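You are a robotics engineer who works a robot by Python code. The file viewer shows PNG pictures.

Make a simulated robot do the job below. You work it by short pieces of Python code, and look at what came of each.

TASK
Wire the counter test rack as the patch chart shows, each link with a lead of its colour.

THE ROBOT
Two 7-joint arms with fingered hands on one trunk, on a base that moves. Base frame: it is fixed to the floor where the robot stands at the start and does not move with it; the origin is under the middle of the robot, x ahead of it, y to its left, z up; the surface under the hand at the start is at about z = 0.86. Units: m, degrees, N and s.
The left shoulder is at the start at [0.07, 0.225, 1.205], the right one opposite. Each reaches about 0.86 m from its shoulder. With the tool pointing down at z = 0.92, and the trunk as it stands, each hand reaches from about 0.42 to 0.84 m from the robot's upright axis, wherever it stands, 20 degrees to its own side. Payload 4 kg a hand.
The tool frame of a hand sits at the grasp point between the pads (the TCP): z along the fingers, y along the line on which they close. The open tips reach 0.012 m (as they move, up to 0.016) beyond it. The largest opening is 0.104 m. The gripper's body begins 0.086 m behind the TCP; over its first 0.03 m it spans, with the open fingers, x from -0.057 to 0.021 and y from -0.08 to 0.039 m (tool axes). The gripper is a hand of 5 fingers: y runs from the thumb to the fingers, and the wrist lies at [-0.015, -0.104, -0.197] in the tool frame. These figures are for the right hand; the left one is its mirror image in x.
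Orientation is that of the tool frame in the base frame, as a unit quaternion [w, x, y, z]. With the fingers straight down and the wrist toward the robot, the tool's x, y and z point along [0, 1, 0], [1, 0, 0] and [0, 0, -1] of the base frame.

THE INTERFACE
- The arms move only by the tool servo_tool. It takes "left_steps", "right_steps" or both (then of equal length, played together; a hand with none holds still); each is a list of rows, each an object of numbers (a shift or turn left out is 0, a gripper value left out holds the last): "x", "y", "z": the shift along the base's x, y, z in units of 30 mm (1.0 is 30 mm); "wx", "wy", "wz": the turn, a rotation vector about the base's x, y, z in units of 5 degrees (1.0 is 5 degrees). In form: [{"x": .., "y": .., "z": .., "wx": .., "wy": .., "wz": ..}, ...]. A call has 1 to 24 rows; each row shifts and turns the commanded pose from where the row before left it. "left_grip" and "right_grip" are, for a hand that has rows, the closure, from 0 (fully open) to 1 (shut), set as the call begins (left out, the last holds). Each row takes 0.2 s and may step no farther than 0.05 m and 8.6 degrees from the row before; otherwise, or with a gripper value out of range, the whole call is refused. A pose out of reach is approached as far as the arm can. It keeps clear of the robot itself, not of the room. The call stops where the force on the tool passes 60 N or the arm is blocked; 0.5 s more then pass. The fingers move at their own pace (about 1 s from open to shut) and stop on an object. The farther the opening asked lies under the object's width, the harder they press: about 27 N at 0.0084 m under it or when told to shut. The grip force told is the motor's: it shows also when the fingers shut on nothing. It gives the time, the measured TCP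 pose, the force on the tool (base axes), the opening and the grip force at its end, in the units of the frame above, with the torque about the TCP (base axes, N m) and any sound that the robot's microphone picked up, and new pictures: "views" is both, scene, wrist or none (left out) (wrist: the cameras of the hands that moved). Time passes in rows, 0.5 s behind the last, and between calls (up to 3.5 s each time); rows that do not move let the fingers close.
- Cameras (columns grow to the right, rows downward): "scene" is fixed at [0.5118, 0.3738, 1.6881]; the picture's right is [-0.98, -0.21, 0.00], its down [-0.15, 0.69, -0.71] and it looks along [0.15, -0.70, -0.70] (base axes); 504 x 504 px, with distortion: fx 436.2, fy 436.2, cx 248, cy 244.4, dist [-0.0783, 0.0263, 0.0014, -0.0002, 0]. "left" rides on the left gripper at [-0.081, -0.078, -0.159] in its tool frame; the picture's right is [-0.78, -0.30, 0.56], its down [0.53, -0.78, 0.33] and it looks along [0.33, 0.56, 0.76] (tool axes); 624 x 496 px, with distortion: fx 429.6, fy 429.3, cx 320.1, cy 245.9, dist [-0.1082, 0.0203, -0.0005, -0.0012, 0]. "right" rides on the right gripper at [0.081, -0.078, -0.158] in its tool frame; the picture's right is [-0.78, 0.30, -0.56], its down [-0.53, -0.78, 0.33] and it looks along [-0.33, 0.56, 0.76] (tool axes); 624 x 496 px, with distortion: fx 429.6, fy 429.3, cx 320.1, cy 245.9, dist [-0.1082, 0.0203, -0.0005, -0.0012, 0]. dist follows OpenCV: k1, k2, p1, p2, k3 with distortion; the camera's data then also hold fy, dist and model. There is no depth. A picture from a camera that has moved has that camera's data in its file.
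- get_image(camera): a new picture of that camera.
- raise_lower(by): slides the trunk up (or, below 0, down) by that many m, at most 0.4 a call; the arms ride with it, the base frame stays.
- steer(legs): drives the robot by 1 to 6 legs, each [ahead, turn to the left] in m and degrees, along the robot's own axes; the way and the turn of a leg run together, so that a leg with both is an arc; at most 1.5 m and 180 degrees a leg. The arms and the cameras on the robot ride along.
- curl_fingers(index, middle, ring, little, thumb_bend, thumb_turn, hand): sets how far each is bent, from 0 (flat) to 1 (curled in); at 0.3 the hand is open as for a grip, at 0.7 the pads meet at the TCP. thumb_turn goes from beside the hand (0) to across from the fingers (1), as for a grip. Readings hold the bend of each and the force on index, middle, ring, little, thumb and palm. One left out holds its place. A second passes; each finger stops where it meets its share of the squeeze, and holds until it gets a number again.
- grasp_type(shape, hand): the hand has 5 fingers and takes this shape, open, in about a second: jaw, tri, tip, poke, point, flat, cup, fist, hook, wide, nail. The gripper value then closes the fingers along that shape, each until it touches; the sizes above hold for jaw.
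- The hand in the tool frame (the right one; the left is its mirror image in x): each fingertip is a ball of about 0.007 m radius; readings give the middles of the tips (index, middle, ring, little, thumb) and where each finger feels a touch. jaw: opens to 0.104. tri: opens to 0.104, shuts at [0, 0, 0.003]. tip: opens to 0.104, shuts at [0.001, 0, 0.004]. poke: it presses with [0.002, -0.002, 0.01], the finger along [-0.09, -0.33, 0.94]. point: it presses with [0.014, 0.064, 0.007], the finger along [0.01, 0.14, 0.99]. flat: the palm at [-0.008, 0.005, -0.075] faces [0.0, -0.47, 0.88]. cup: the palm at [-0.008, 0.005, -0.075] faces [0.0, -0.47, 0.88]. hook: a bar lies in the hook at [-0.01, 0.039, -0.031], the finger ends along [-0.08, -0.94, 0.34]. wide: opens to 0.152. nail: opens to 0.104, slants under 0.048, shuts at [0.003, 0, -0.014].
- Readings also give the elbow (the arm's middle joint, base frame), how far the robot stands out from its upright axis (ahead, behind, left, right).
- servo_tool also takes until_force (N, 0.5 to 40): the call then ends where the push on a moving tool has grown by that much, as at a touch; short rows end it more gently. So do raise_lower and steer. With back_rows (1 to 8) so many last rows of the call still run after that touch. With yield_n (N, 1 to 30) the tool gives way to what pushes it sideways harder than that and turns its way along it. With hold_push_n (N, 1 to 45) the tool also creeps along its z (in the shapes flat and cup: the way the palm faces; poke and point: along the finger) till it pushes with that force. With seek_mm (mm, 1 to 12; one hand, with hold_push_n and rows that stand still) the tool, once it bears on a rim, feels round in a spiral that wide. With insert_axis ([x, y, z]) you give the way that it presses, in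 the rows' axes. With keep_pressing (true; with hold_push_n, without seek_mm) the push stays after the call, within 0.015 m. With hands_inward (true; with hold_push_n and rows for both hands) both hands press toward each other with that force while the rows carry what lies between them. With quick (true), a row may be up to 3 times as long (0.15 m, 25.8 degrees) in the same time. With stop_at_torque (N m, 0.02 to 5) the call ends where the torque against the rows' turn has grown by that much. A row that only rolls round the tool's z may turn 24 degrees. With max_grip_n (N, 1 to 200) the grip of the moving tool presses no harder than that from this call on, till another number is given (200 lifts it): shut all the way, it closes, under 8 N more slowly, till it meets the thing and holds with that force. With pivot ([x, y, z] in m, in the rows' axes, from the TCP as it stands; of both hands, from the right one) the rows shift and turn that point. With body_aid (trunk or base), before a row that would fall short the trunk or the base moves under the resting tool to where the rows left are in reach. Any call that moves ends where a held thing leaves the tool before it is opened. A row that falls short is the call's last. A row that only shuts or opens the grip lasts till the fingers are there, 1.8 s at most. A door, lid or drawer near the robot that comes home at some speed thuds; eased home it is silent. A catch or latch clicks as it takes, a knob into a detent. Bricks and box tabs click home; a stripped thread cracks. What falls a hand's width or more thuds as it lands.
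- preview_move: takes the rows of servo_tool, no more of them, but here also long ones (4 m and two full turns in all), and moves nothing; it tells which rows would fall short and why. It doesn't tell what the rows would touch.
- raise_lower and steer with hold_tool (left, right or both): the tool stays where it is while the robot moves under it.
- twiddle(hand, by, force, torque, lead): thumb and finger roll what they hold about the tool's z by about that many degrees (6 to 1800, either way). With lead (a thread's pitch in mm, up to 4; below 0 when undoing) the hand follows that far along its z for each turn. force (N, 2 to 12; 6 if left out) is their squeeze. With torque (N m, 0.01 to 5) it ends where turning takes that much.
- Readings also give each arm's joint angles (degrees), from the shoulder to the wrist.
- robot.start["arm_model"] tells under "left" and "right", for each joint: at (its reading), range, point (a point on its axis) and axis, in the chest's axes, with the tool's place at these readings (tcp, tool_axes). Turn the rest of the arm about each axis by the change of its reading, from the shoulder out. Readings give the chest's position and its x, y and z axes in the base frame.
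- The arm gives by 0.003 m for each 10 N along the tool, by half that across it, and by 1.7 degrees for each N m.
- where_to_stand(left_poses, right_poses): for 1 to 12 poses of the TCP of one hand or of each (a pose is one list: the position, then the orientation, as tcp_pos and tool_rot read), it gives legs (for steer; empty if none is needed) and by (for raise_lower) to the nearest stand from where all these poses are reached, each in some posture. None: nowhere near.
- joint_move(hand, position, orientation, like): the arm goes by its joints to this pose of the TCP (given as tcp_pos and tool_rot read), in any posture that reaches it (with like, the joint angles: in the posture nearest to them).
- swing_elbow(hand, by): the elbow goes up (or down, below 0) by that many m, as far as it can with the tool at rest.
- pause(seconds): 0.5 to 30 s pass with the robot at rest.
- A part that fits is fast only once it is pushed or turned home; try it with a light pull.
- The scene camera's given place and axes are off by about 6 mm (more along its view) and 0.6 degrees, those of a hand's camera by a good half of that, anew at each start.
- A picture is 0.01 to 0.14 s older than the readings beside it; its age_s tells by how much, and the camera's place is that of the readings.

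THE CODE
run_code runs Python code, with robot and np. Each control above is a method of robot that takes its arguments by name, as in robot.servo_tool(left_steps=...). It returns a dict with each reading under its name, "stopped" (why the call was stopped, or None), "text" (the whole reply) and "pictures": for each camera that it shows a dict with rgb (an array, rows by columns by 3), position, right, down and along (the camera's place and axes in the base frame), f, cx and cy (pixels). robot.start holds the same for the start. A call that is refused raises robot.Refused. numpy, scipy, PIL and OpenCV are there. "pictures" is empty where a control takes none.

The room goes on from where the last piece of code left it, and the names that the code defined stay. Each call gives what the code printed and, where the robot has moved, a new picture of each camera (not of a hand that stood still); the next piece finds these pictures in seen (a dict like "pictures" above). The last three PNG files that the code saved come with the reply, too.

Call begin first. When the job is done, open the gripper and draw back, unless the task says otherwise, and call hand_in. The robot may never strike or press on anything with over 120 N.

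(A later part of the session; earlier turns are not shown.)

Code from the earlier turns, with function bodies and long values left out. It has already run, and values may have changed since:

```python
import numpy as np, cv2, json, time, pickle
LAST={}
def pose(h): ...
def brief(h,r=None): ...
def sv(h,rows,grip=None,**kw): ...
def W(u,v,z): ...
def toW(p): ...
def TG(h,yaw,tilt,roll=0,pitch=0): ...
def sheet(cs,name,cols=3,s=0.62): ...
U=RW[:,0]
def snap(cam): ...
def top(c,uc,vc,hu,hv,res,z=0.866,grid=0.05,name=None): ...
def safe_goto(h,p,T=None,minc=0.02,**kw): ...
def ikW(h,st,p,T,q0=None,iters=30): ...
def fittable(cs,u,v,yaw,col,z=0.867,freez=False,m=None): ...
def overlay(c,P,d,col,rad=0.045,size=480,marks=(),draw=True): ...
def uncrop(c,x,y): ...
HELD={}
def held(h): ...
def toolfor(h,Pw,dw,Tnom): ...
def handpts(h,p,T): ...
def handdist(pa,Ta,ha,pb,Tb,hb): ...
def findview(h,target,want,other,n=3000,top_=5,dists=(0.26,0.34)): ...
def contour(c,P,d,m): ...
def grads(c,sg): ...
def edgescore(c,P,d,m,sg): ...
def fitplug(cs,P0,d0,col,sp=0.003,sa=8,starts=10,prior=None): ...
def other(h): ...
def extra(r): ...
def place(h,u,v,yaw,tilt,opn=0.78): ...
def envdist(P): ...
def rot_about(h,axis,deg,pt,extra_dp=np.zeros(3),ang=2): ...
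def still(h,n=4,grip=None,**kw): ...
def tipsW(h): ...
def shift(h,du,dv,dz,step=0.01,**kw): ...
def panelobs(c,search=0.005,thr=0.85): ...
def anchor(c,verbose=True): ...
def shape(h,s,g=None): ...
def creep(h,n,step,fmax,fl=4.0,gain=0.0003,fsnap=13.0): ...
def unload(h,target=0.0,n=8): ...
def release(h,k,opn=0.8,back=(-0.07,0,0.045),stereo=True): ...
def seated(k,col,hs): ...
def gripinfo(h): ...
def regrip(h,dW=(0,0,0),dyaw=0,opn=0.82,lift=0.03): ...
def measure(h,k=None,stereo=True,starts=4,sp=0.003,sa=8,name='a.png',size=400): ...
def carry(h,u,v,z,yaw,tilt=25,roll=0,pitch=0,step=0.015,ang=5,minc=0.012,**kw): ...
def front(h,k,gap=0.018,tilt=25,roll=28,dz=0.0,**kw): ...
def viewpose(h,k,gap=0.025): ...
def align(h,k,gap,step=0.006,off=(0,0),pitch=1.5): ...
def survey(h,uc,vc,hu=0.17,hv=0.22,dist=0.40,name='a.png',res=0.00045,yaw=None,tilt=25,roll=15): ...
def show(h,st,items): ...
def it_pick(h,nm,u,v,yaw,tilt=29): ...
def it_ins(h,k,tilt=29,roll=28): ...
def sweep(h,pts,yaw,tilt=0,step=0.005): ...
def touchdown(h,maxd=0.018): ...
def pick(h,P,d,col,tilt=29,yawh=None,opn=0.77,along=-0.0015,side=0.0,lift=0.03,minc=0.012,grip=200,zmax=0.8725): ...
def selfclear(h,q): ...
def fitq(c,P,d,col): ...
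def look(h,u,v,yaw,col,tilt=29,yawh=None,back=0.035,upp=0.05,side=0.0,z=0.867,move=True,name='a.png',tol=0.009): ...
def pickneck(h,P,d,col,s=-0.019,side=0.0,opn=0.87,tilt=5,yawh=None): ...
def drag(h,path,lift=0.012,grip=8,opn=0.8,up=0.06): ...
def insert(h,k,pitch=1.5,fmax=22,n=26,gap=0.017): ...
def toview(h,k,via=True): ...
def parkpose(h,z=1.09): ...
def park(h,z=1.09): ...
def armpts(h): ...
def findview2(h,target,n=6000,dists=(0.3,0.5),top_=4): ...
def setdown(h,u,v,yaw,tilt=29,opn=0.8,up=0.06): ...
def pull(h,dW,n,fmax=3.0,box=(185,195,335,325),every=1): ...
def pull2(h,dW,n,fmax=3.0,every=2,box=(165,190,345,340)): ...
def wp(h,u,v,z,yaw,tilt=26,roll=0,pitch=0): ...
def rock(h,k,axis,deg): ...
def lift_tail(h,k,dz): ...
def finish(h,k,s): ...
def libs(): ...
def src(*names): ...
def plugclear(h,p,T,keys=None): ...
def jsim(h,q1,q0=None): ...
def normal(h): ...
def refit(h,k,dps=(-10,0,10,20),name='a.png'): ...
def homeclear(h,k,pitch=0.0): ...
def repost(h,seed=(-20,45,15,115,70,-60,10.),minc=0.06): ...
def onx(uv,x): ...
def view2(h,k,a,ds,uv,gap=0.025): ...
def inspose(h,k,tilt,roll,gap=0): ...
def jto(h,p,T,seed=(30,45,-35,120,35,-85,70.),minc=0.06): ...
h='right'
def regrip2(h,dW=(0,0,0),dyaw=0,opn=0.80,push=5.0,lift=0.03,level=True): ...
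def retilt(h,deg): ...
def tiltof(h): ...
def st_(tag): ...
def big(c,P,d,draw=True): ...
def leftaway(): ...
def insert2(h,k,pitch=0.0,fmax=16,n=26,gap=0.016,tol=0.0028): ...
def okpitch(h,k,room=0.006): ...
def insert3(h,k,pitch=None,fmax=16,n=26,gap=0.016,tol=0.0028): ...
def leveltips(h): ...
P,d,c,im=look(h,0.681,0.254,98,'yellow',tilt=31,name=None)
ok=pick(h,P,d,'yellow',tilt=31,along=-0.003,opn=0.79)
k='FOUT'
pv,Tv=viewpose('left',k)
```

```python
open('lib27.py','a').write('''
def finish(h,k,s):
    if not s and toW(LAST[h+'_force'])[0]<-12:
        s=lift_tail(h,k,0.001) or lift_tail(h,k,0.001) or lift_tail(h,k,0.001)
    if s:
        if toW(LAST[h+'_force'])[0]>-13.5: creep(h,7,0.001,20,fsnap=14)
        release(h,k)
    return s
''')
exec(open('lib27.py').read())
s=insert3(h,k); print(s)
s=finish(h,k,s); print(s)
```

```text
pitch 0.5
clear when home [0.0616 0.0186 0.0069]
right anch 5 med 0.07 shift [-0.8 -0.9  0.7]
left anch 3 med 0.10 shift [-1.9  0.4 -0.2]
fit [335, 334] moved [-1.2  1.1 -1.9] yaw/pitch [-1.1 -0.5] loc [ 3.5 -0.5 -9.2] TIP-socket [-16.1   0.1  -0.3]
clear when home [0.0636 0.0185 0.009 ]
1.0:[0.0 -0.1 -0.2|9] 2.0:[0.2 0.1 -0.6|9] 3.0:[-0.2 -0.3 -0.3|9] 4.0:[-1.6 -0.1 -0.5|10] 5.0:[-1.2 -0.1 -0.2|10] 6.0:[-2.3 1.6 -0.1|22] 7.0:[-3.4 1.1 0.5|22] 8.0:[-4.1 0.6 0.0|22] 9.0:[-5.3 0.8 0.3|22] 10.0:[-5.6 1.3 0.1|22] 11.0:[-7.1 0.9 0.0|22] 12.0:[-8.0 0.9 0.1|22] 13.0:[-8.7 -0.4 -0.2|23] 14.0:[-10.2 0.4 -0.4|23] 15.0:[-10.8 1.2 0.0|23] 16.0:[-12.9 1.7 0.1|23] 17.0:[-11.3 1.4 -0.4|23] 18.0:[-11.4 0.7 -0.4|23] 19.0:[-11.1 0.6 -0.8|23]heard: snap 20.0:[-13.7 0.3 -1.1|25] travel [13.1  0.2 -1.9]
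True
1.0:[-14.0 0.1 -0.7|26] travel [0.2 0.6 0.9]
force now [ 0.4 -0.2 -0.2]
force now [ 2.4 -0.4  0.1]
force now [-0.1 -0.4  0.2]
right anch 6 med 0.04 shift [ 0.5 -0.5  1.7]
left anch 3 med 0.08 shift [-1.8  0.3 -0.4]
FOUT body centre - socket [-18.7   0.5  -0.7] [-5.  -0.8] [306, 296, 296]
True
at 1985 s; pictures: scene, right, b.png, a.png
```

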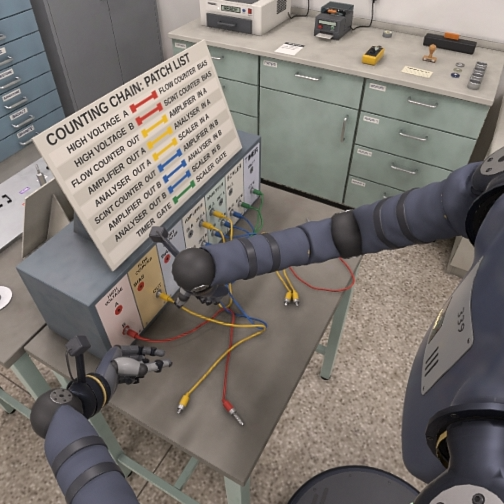

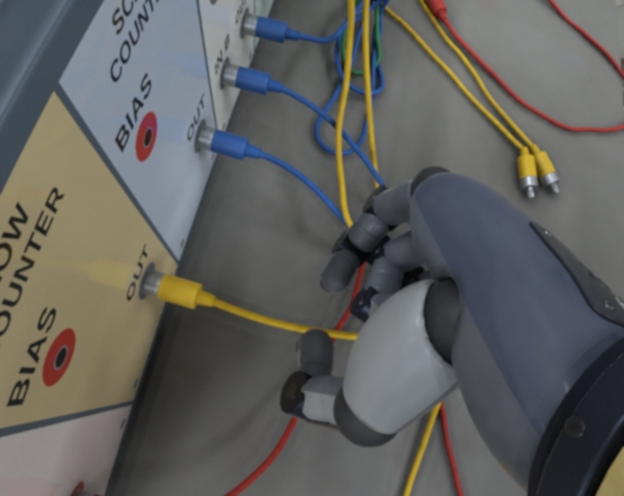

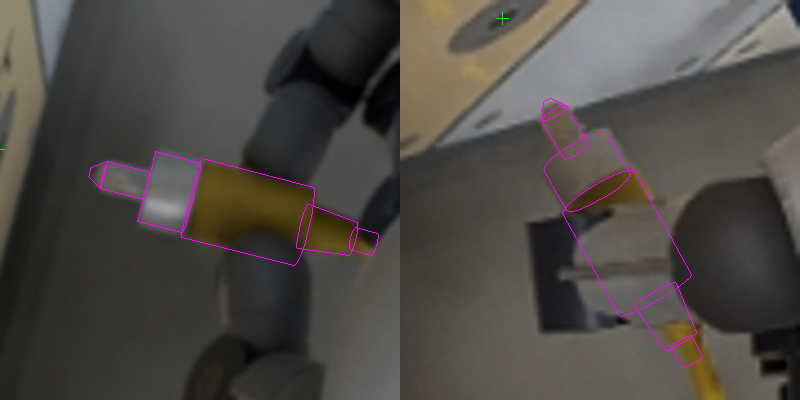

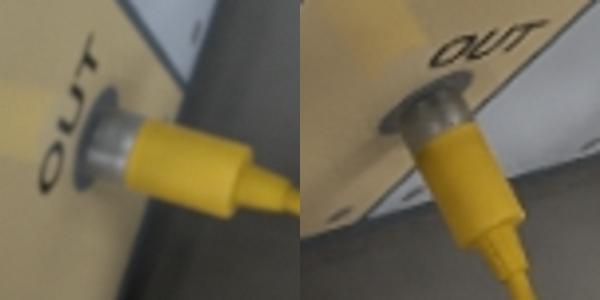

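```python
p,T=pose('left'); safe_goto('left',p+W(-0.03,0.08,0.05),T); safe_goto('left',W(0.70,0.44,1.04),TG('left',-90,35,15))
p,T=pose(h); safe_goto(h,p+W(-0.05,0,0.01),T); safe_goto(h,W(0.68,0.06,0.98),TG(h,60,25,10))
c=survey(h,0.66,0.13,hu=0.15,hv=0.18,dist=0.33,res=0.00035); brief(h)
```

```text
cam [0.5913 0.0263 1.1786]
right t 1993.2 p [0.6046, -0.168, 0.9798] F [0.7, -0.7, -0.8] gap 0.021 gf 0.0 ff [0.0, 0.0, 0.0, 0.1, 0.0, 0.0] q [48.5, 65.8, -79.9, 122.4, 45.2, -47.0, 81.0]
at 1993 s; pictures: scene, right, left, a.png
```

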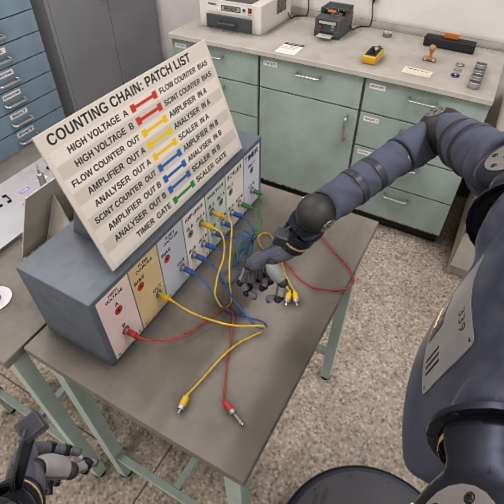

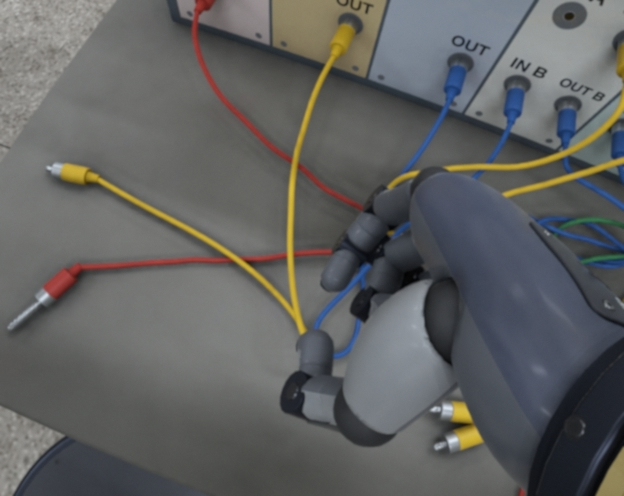

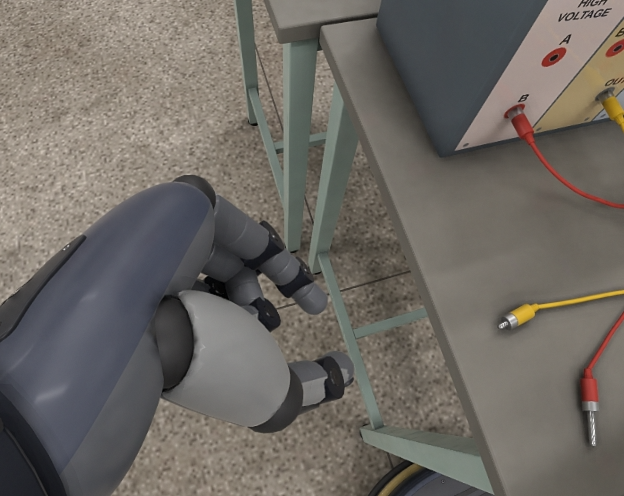

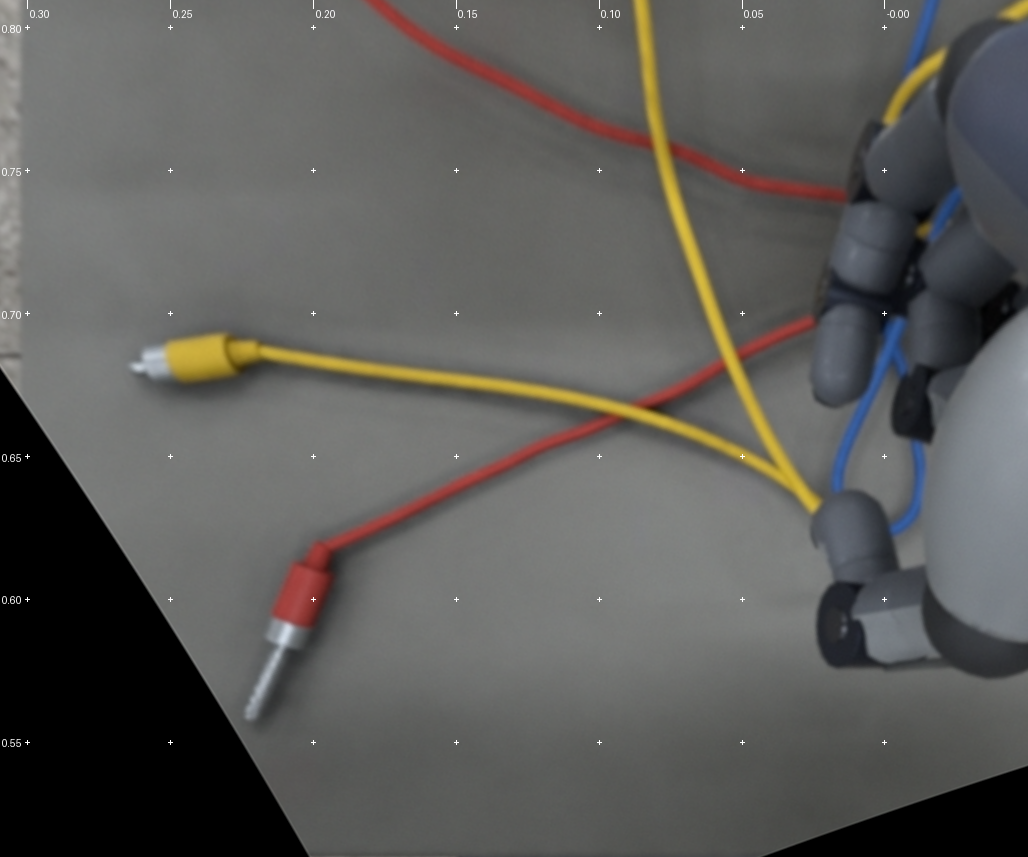

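```python
P,d,c,im=look(h,0.684,0.240,103,'yellow',tilt=30,name=None); brief(h)
ok=pick(h,P,d,'yellow',tilt=30,along=-0.0035,opn=0.78); print(ok)
```

```text
plug [0.6855 0.235  0.867 ] 98.0 cover 0.90 selfclear 0.106
right t 1995.7 p [0.7232, -0.0048, 0.9021] F [-0.3, 0.1, 0.1] gap 0.021 gf 0.0 ff [0.0, 0.0, 0.1, 0.1, 0.1, 0.1] q [43.6, 32.2, -81.8, 95.5, 22.6, -36.0, 81.5]  
touch True tips z [0.867  0.8684] ff [2.4, 0.3, 0.0, 0.1, 0.1, 0.0] Fz 2.43
right t 2005.2 p [0.7257, 0.0209, 0.8833] F [-0.7, -0.4, 0.1] gap 0.0082 gf 12.2 ff [10.4, 0.1, 0.1, 0.0, 10.1, 0.1] q [38.4, 26.5, -78.2, 92.7, 14.8, -41.4, 86.7]  
contacts below tip centres mm [0.4 2.5] gap 0.0082 N 10.4
fit [187, 187] moved [-0.  -0.4 -0. ] yaw/pitch [99.5 -1.5] loc [  5.2  -1.1 -11.9]
True
at 2005 s; pictures: scene, right, a.png
```

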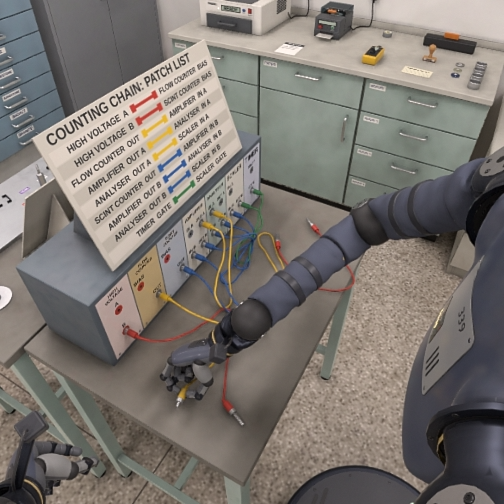

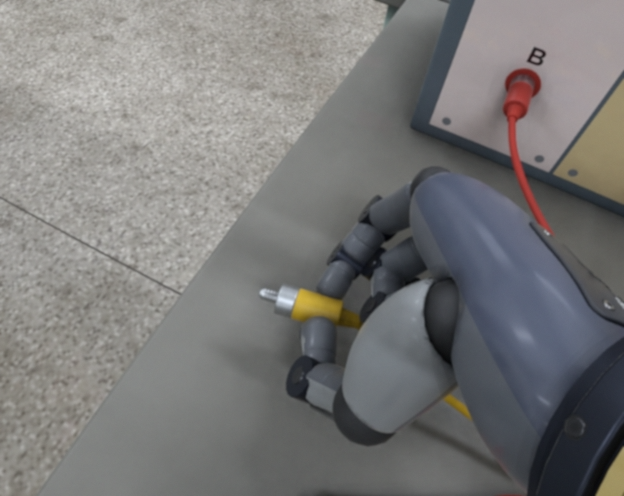

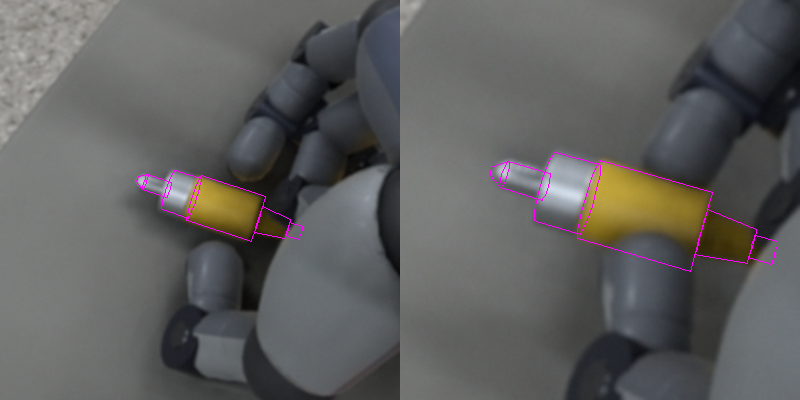

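```python
k='AINA'; HELD[h]['d']=TG(h,0,30).T@U
carry(h,0.695,0.19,0.95,85,30); carry(h,0.73,0.08,0.985,45,30,3); carry(h,0.77,-0.03,0.997,0,30,5); brief(h)
carry(h,0.80,-0.06,0.997,0,30,5,step=0.008)
front(h,k,tilt=30,roll=5,gap=0.02,step=0.008)
pv,Tv=viewpose('left',k); print(plugclear('left',pv,Tv))
toview('left',k); ims=measure(h,k,name=None); ims=refit(h,k); print(homeclear(h,k,0))
```

```text
right t 2011.1 p [0.7275, -0.2589, 0.9829] F [-0.3, -0.5, -0.9] gap 0.0082 gf 12.0 ff [10.1, 0.0, 0.0, 0.1, 9.9, 0.1] q [30.9, 26.2, -46.3, 100.2, -2.7, -108.5, 139.8]  
clear when home [0.1297 0.0295 0.0541] q [34.4, 28.2, -44.0, 92.0, 0.3, -101.0, 136.4] F [ 0.2265  0.2805 -0.5   ] gap 0.0082
(0.0917, 'HVB')
view [0.7325 0.0819 1.0421] hands apart 0.061
right anch 11 med 0.07 shift [-0.7 -2.2  0.3]
left anch 17 med 0.08 shift [-0.9  0.8 -0.7]
fit [335, 335] moved [ 0.4  1.5 -1.3] yaw/pitch [ 0.6 -0.9] loc [  4.9  -2.5 -10.5] TIP-socket [-21.   -1.1  -2.4]
 try -10 336 [ 0.5 -1. ] [-21.   -1.1  -2.4]
 try 0 336 [ 0.6 -0.8] [-21.   -1.2  -2.5]
 try 10 331 [6.5 9.2] [-20.4   1.2   0.8]
 try 20 330 [6.4 9.2] [-20.4   1.2   0.8]
best [ 0.5 -1. ] loc [  4.9  -2.5 -10.5] TIP-socket [-21.   -1.1  -2.4]
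(array([0.1301, 0.0293, 0.0542]), (-0.0035, 'AOUTA'))
at 2018 s; pictures: scene, right, left, a.png
```

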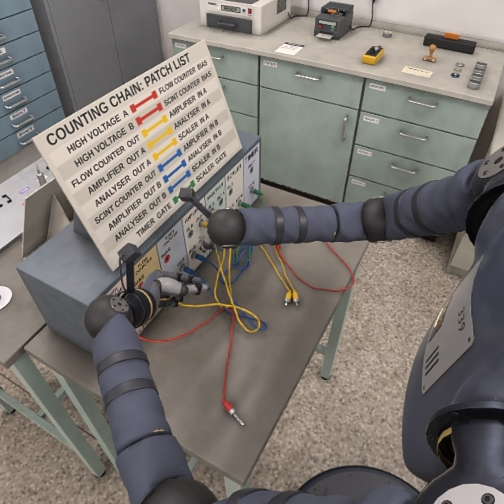

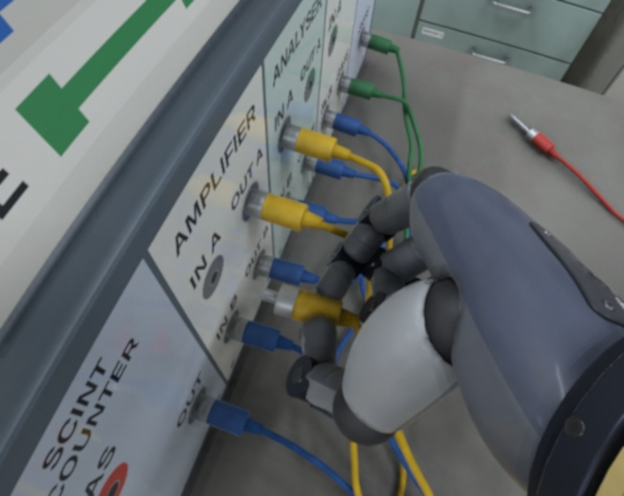

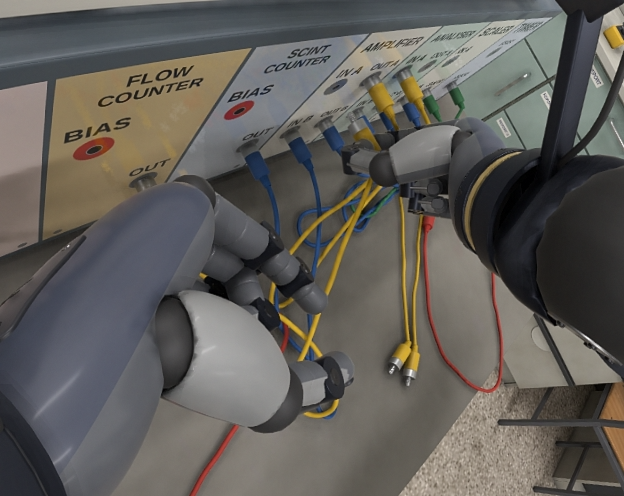

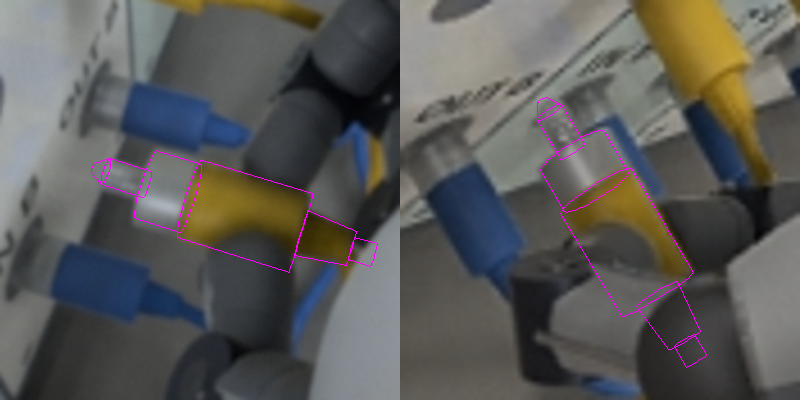

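```python
s=insert3(h,k,pitch=-0.5); print(s)
s=finish(h,k,s); print(s)
```

```text
pitch -0.5
clear when home [0.1308 0.029  0.0536]
right anch 12 med 0.07 shift [ 0.2 -0.4 -1. ]
left anch 17 med 0.08 shift [-0.9  1.  -0.5]
fit [313, 311] moved [-0.6 -1.7 -0.2] yaw/pitch [-0.2  0.7] loc [  4.3  -0.8 -10.8] TIP-socket [-15.9  -1.2  -0.4]
clear when home [0.1314 0.0281 0.0524]
1.0:[0.0 -0.1 -0.1|10] 2.0:[-0.3 0.1 0.4|10] 3.0:[-0.2 0.3 -0.5|10] 4.0:[-0.1 -0.3 -0.6|11] 5.0:[-0.7 -2.3 -0.4|18] 6.0:[-1.8 -0.6 0.1|11] 7.0:[-3.1 -0.3 -0.3|22] 8.0:[-3.7 -1.0 -0.5|22] 9.0:[-4.8 0.1 -0.2|23] 10.0:[-6.3 0.1 -0.3|23] 11.0:[-7.2 -0.4 -0.2|23] 12.0:[-7.8 0.2 -0.4|23] 13.0:[-9.5 -0.1 -0.4|24] 14.0:[-11.2 -0.4 -0.1|24] 15.0:[-11.0 -0.6 -0.8|23] 16.0:[-12.6 -0.6 -0.7|23] 17.0:[-12.1 0.1 -0.6|24] 18.0:[-12.9 0.9 -0.3|24] 19.0:[-11.8 0.8 -0.3|24]heard: snap 20.0:[-12.6 0.8 -0.1|25] 21.0:[-14.5 0.2 -0.7|25] travel [12.4 -0.   0. ]
True
force now [0.7 0.9 0.5]
force now [ 3.  -0.1  0.8]
force now [ 0.2 -0.6 -0.8]
right anch 16 med 0.07 shift [-0.4 -0.4 -0.1]
left anch 16 med 0.07 shift [-0.8  0.9 -0.7]
AINA body centre - socket [-17.6   1.2   1.2] [2.3 3.7] [322, 322, 322]
True
at 2053 s; pictures: scene, right, b.png, a.png
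```

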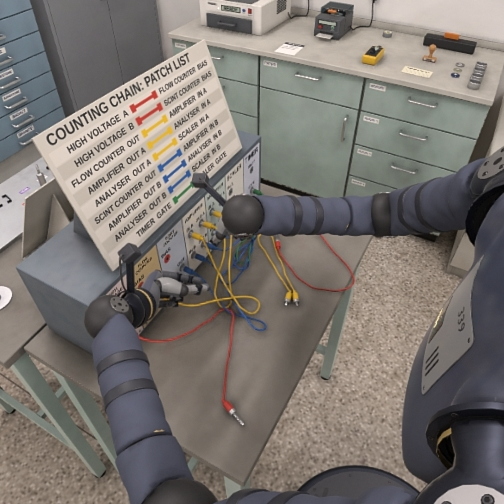

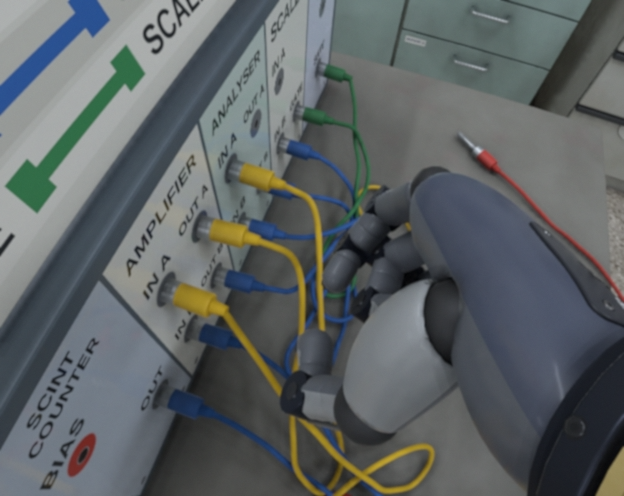

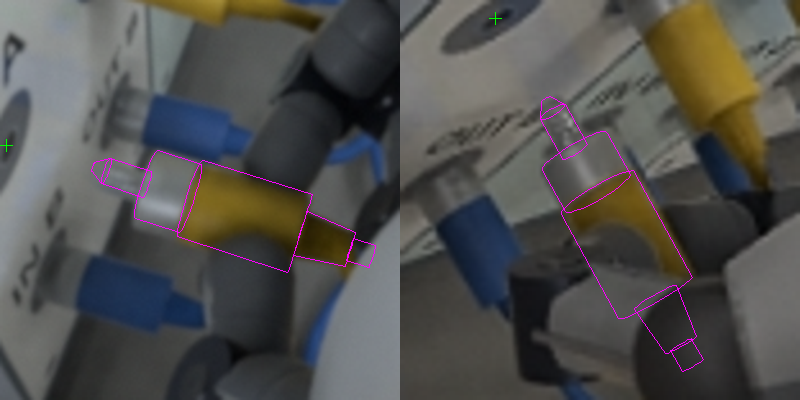

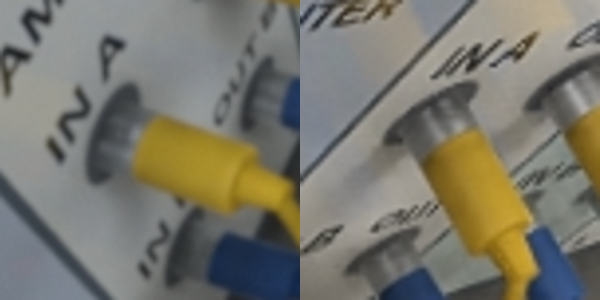

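```python
p,T=pose('left'); safe_goto('left',p+W(-0.03,0.10,0.03),T); safe_goto('left',W(0.72,0.46,1.06),TG('left',-90,35,15))
p,T=pose(h); safe_goto(h,p+W(-0.05,0.02,0.0),T); safe_goto(h,W(0.68,0.05,0.98),TG(h,60,25,10)); safe_goto(h,W(0.64,0.14,0.95),TG(h,130,28,3)); sv(h,[{}],0.78)
c=snap(h); top(c,0.62,0.19,0.1,0.12,0.0003,name='b.png')
P,d,c,im=look(h,0.601,0.204,158,'red',tilt=30,name=None); brief(h)
ok=pick(h,P,d,'red',tilt=30,along=-0.002,opn=0.78); print(ok)
```

```text
plug [0.6026 0.2019 0.867 ] 156.5 cover 0.92 selfclear 0.102
right t 2065.1 p [0.6577, -0.0029, 0.9018] F [-0.5, 0.5, 0.8] gap 0.0224 gf 0.0 ff [0.1, 0.0, 0.0, 0.0, 0.0, 0.1] q [34.6, 24.7, -56.3, 80.4, 84.2, -62.0, -24.8]  
touch True tips z [0.8664 0.8682] ff [1.0, 0.4, 0.0, 0.0, 0.0, 0.0] Fz 0.97
right t 2074.7 p [0.6334, 0.0151, 0.8848] F [0.4, 0.3, 1.1] gap 0.0073 gf 12.2 ff [10.8, 0.1, 0.0, 0.0, 10.7, 0.0] q [31.6, 25.5, -59.0, 84.6, 80.4, -57.5, -20.1]  
contacts below tip centres mm [-0.  2.] gap 0.0073 N 10.8
fit [212, 206] moved [-1.2 -0.5 -0.5] yaw/pitch [160.7   7.4] loc [  4.8  -1.9 -11.6]
True
at 2075 s; pictures: scene, right, left, b.png, a.png
```

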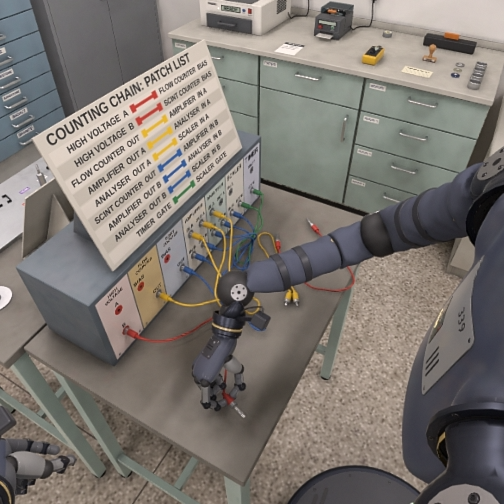

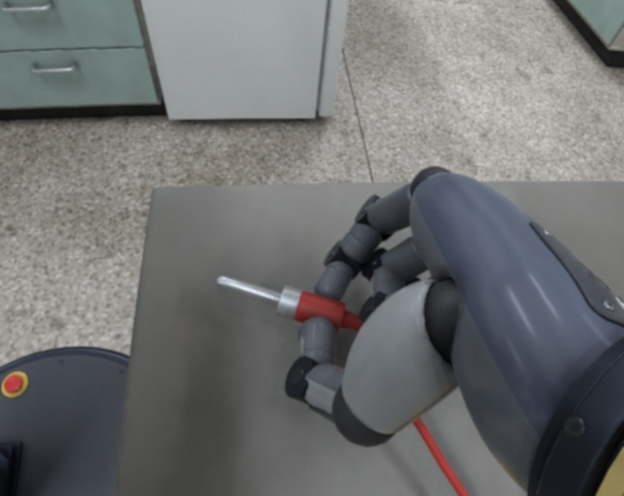

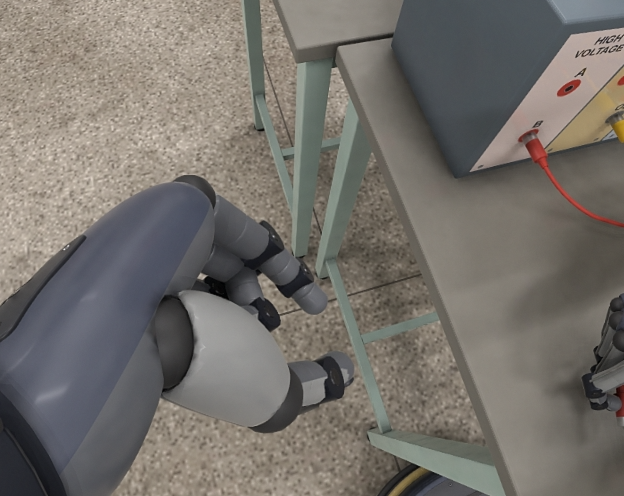

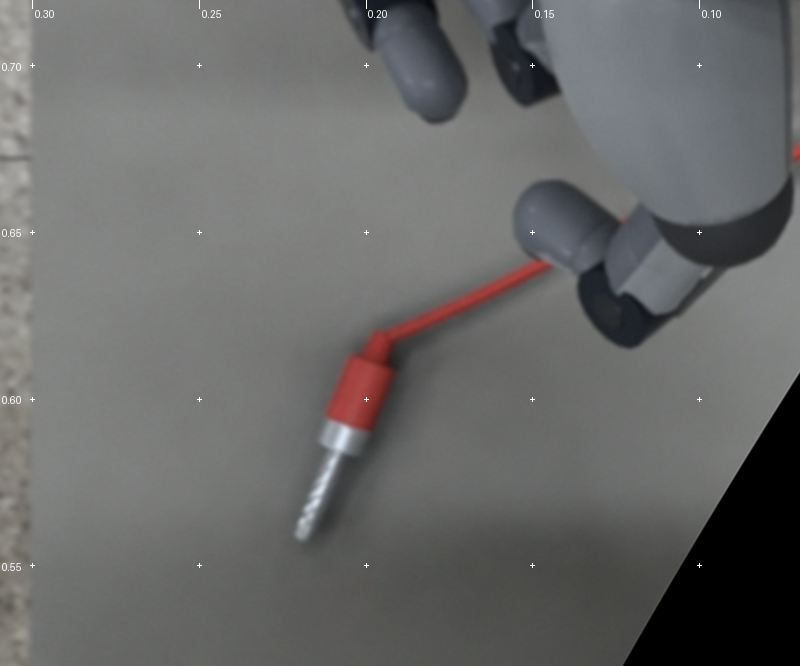

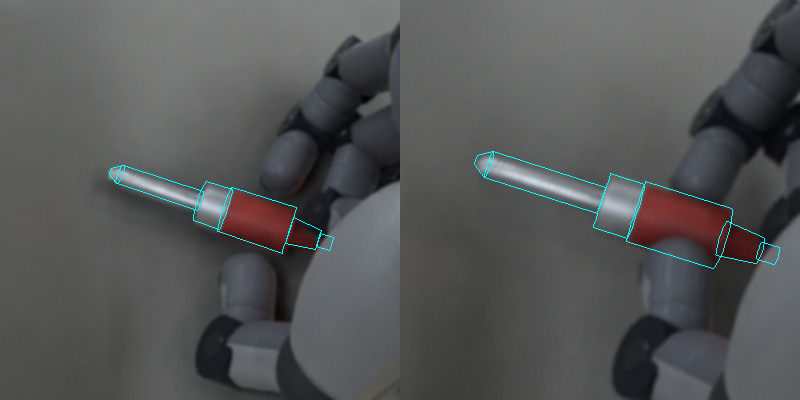

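```python
k='SBIAS'; HELD[h]['d']=TG(h,0,30).T@U
carry(h,0.63,0.165,0.935,140,30); carry(h,0.68,0.115,0.975,85,30,3); carry(h,0.74,0.055,0.995,30,30,10); carry(h,0.77,0.028,0.995,0,30,14); brief(h)
front(h,k,tilt=30,roll=14,gap=0.018,step=0.008)
pv,Tv=viewpose('left',k); print(plugclear('left',pv,Tv))
toview('left',k); ims=measure(h,k,name=None); ims=refit(h,k,dps=(-6,0,6)); print(homeclear(h,k,0))
```

```text
right t 2083.7 p [0.7454, -0.2033, 0.9822] F [-1.0, 0.3, -0.4] gap 0.0073 gf 12.6 ff [10.7, 0.0, 0.0, 0.0, 10.5, 0.0] q [21.3, 7.2, -28.0, 99.1, -18.8, -104.7, 125.4]  
clear when home [0.1278 0.0273 0.0513] q [24.8, 6.2, -26.4, 93.5, -17.8, -102.4, 124.7] F [ 0.1552 -0.161   0.9   ] gap 0.0073
(0.0975, 'HVB')
view [0.7325 0.1739 1.0421] hands apart 0.080
right anch 9 med 0.08 shift [ 0.9 -1.  -0.1]
left anch 15 med 0.05 shift [-0.3 -0.   0.3]
fit [469, 468] moved [-1.4 -0.1 -3.1] yaw/pitch [2.1 7.8] loc [ 2.  -1.  -9.8] TIP-socket [-19.5   1.9   3.9]
 try -6 464 [1.7 5.4] [-19.5   1.8   3.6]
 try 0 470 [2.2 9.5] [-19.7   2.3   6.9]
 try 6 470 [2.2 9.5] [-19.8   2.3   6.9]
best [2.2 9.5] loc [  2.7  -1.9 -11.2] TIP-socket [-19.8   2.3   6.9]
(array([0.133 , 0.0169, 0.0252]), (0.0396, 'AINA'))
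at 2089 s; pictures: scene, right, left, a.png
```

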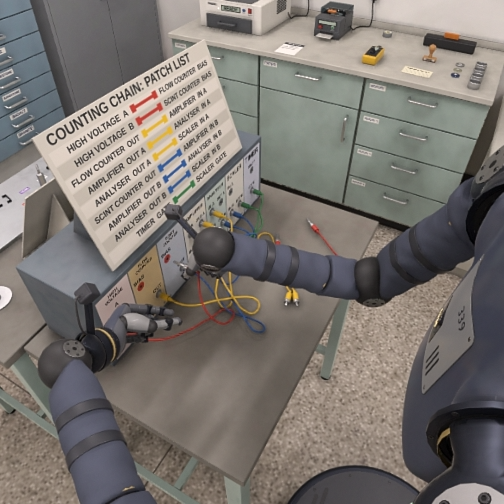

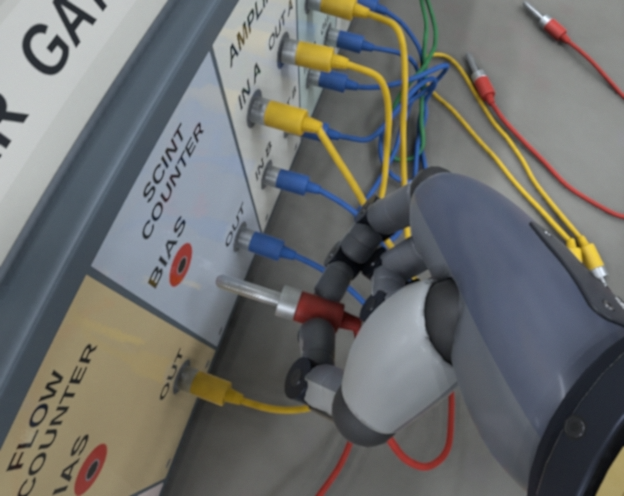

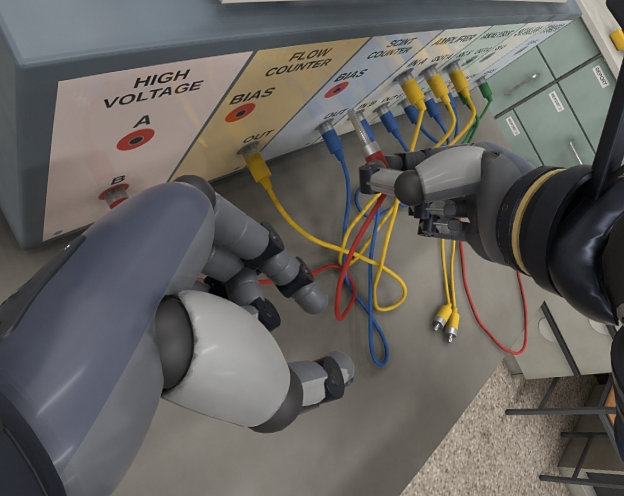

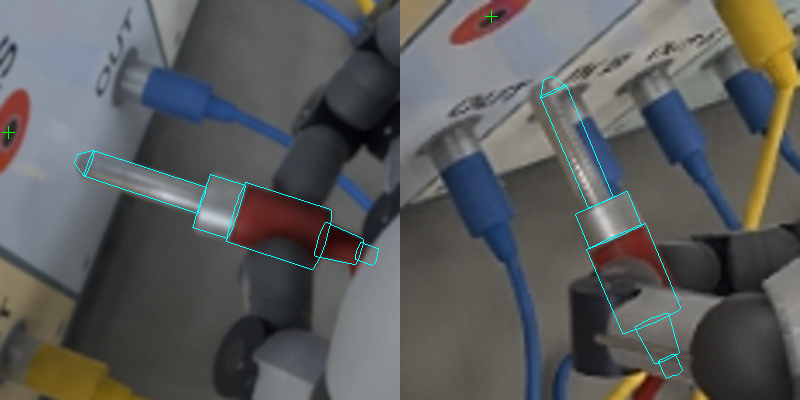

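```python
ims0=refit(h,k,dps=(-7,),name=None)
align(h,k,0.012,pitch=0.0); ims=measure(h,k,starts=3,name=None); sheet(ims0+ims,'a.png',2,1)
```

```text
try -7 464 [1.7 5.4] [-19.5   1.9   3.6]
best [1.7 5.4] loc [  2.5  -1.8 -11.3] TIP-socket [-19.5   1.9   3.6]
clear when home [0.1315 0.0206 0.0385]
right anch 9 med 0.05 shift [ 0.1 -0.7  0.7]
left anch 15 med 0.06 shift [-0.3  0.   0.3]
fit [463, 463] moved [0.1 0.  0.2] yaw/pitch [0.2 0.4] loc [  2.7  -1.9 -11.4] TIP-socket [-12.    0.8   0.2]
at 2090 s; pictures: scene, right, a.png
```

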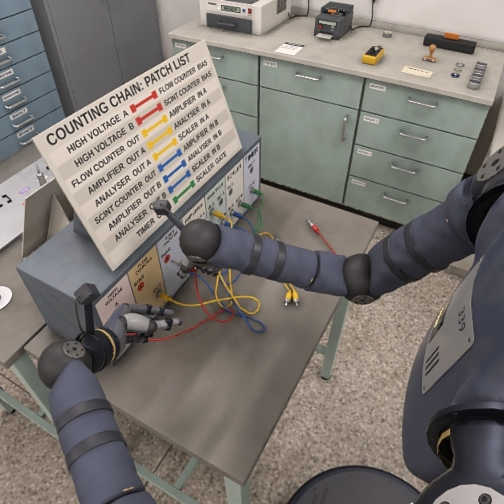

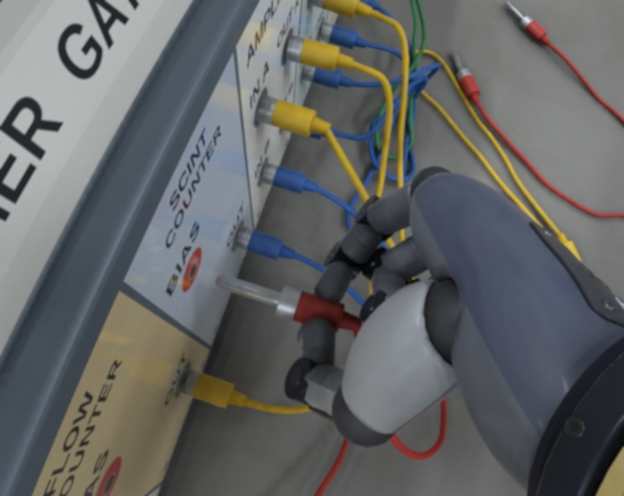

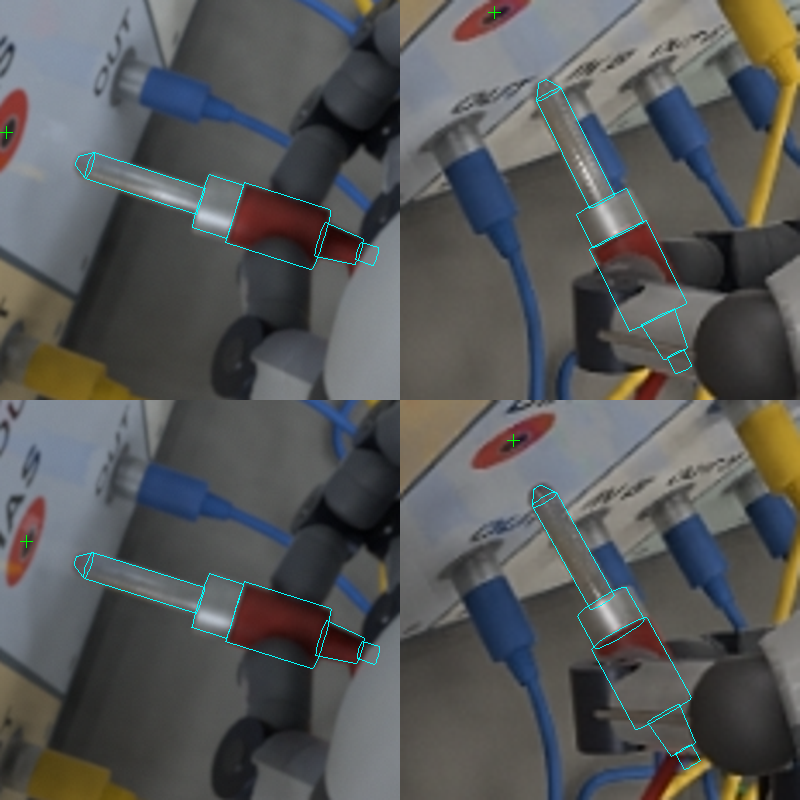

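```python
open('lib27.py','a').write('''
def redin(h,k):
    align(h,k,0.002,pitch=0.0); s=creep(h,12,0.001,8)
    F=toW(LAST[h+'_mean force'])
    if F[0]<-7 or np.hypot(*F[1:])>3: print('early contact'); return False
    return creep(h,30,0.0012,17,fsnap=14)
''')
exec(open('lib27.py').read())
s=redin(h,k); print(s)
if s: s=finish(h,k,s)
```

```text
clear when home [0.1313 0.0205 0.0381]
1.0:[-0.1 -0.1 -0.4|11] 2.0:[-0.0 0.1 -0.4|11] 3.0:[-0.1 -0.2 -0.0|11] 4.0:[-0.1 -0.3 -0.0|11] 5.0:[-0.2 0.1 0.1|10] 6.0:[-0.3 0.3 0.5|10] 7.0:[-0.2 0.6 0.2|10] 8.0:[-0.3 0.6 0.3|10] 9.0:[-0.2 0.4 -0.4|10] 10.0:[-0.4 0.8 -0.1|10] 11.0:[-0.9 0.2 0.2|10] 12.0:[-2.0 0.3 -0.0|11] travel [11.  -0.3  1.5]
1.2:[-3.2 0.2 -0.7|20] 2.4:[-3.5 1.0 -0.2|23] 3.6:[-5.2 0.5 -0.3|23] 4.8:[-3.2 0.6 -0.4|23] 6.0:[-3.3 0.6 -0.2|23] 7.2:[-3.3 0.5 -0.1|23] 8.4:[-4.0 0.7 -0.2|23] 9.6:[-4.5 0.7 -0.3|23] 10.8:[-7.1 0.8 0.1|23] 12.0:[-7.5 0.5 -0.8|23] 13.2:[-8.7 0.3 -0.4|23] 14.4:[-10.4 0.8 -1.2|23] 15.6:[-11.7 0.5 -0.4|23] 16.8:[-8.7 -0.1 -0.4|23] 18.0:[-9.8 0.1 -1.2|24] 19.2:[-9.0 0.6 -0.2|23] 20.4:[-8.8 0.1 -0.2|23] 21.6:[-9.2 0.5 -0.4|23] 22.8:[-9.0 0.6 -0.1|23]heard: snap 24.0:[-9.2 0.4 -0.7|23] 25.2:[-10.2 1.3 -0.6|23] 26.4:[-12.8 1.0 -0.8|23] 27.6:[-14.6 0.3 -0.2|23] travel [21.1  1.3 -1.5]
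True
force now [ 0.2 -1.3  0.1]
force now [2.4 0.4 0.6]
force now [-0.4 -0.5  0.3]
right anch 11 med 0.07 shift [-0.4 -0.4  0.3]
left anch 14 med 0.08 shift [-0.2  0.   0.3]
SBIAS body centre - socket [-17.6   0.3  -0.4] [-0.1  2.6] [345, 345, 344]
at 2140 s; pictures: scene, right, a.png
```

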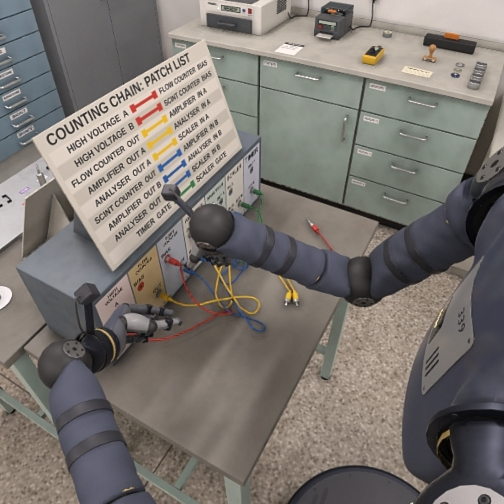

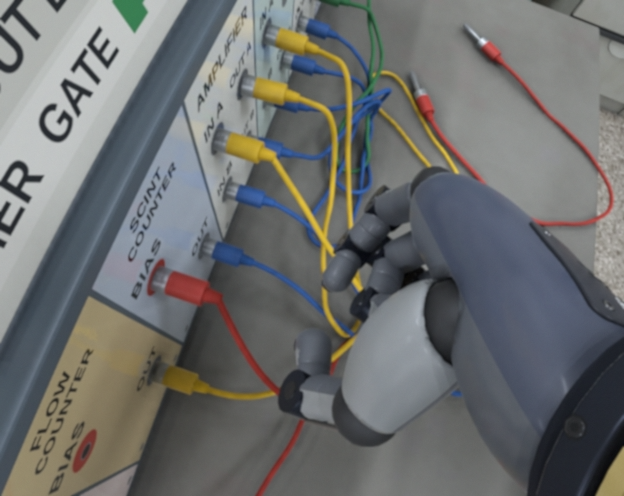

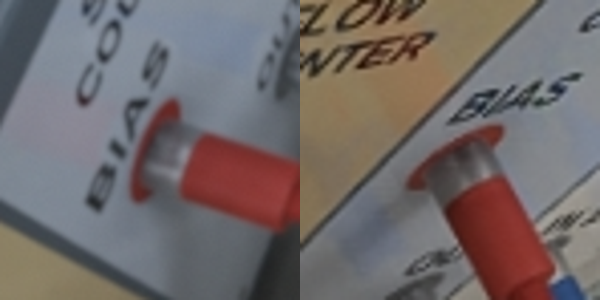

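```python
p,T=pose('left'); safe_goto('left',p+W(-0.03,0.10,0.03),T); safe_goto('left',*parkpose('left')); brief('left')
p,T=pose(h); safe_goto(h,p+W(-0.07,-0.02,0.0),T); safe_goto(h,W(0.69,-0.15,1.0),TG(h,50,25,10))
c=survey(h,0.66,-0.19,hu=0.17,hv=0.22,dist=0.36,res=0.00042); brief(h); cR=c
for st in [(0.198,0.176,3.3,1.353),(0.2,0.05,0,1.353),(0.19,-0.03,0,1.353),(0.19,-0.10,3,1.353),(0.19,-0.15,0,1.353)]:
    s=str(st)
    for k_ in ('NOUTA','CINA'): s+=' %s:%d/%d/v%d'%(k_,ikW('right',st,*inspose('right',k_,31,20))[0],ikW('right',st,*inspose('right',k_,20,20))[0],ikW('left',st,*viewpose('left',k_))[0])
    for k_ in ('FBIAS','HVA'): s+=' %s:%d/%d/v%d'%(k_,ikW('left',st,*inspose('left',k_,31,24))[0],ikW('left',st,*inspose('left',k_,20,24,0.05))[0],ikW('right',st,*viewpose('right',k_))[0])
    print(s)
    show('right',st,[it_pick('right','y3',0.62,-0.12,140)]); show('left',st,[it_pick('left','r2l',0.72,-0.255,-60),it_pick('left','r2r',0.66,-0.365,-38),it_pick('left','r2 later',0.66,-0.22,-105)])
```

```text
left t 2144.2 p [0.744, 0.1873, 1.0915] F [0.8, -0.1, 0.6] gap 0.0179 gf 0.1 ff [0.0, 0.0, 0.0, 0.0, 0.0, 0.0] q [34.0, 60.8, -45.1, 133.1, 35.7, -74.6, 83.2]  
cam [ 0.587  -0.3025  1.2054]
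right t 2149.8 p [0.502, -0.478, 1.0066] F [0.1, -0.1, 0.0] gap 0.0211 gf 0.1 ff [0.0, 0.0, 0.0, 0.0, 0.0, 0.0] q [-13.5, 52.8, 27.8, 89.8, 78.3, -80.1, -2.2]  
(0.198, 0.176, 3.3, 1.353) NOUTA:35/30/v13 CINA:40/35/v2 FBIAS:5/10/v37 HVA:15/13/v43
right (0.198, 0.176, 3.3, 1.353)  y3:53
left (0.198, 0.176, 3.3, 1.353)  r2l:-1 r2r:-1 r2 later:-1
(0.2, 0.05, 0, 1.353) NOUTA:25/21/v36 CINA:29/24/v30 FBIAS:20/11/v46 HVA:21/13/v49
right (0.2, 0.05, 0, 1.353)  y3:59
left (0.2, 0.05, 0, 1.353)  r2l:-1 r2r:-1 r2 later:10
(0.19, -0.03, 0, 1.353) NOUTA:22/18/v44 CINA:24/20/v39 FBIAS:23/14/v47 HVA:26/17/v39
right (0.19, -0.03, 0, 1.353)  y3:59
left (0.19, -0.03, 0, 1.353)  r2l:-1 r2r:-1 r2 later:24
(0.19, -0.1, 3, 1.353) NOUTA:18/15/v47 CINA:20/16/v42 FBIAS:27/18/v44 HVA:31/22/v35
right (0.19, -0.1, 3, 1.353)  y3:55
left (0.19, -0.1, 3, 1.353)  r2l:11 r2r:-1 r2 later:32
(0.19, -0.15, 0, 1.353) NOUTA:20/17/v45 CINA:20/17/v48 FBIAS:29/21/v33 HVA:34/27/v23
right (0.19, -0.15, 0, 1.353)  y3:49
left (0.19, -0.15, 0, 1.353)  r2l:23 r2r:-1 r2 later:43
at 2150 s; pictures: scene, right, left, a.png
```

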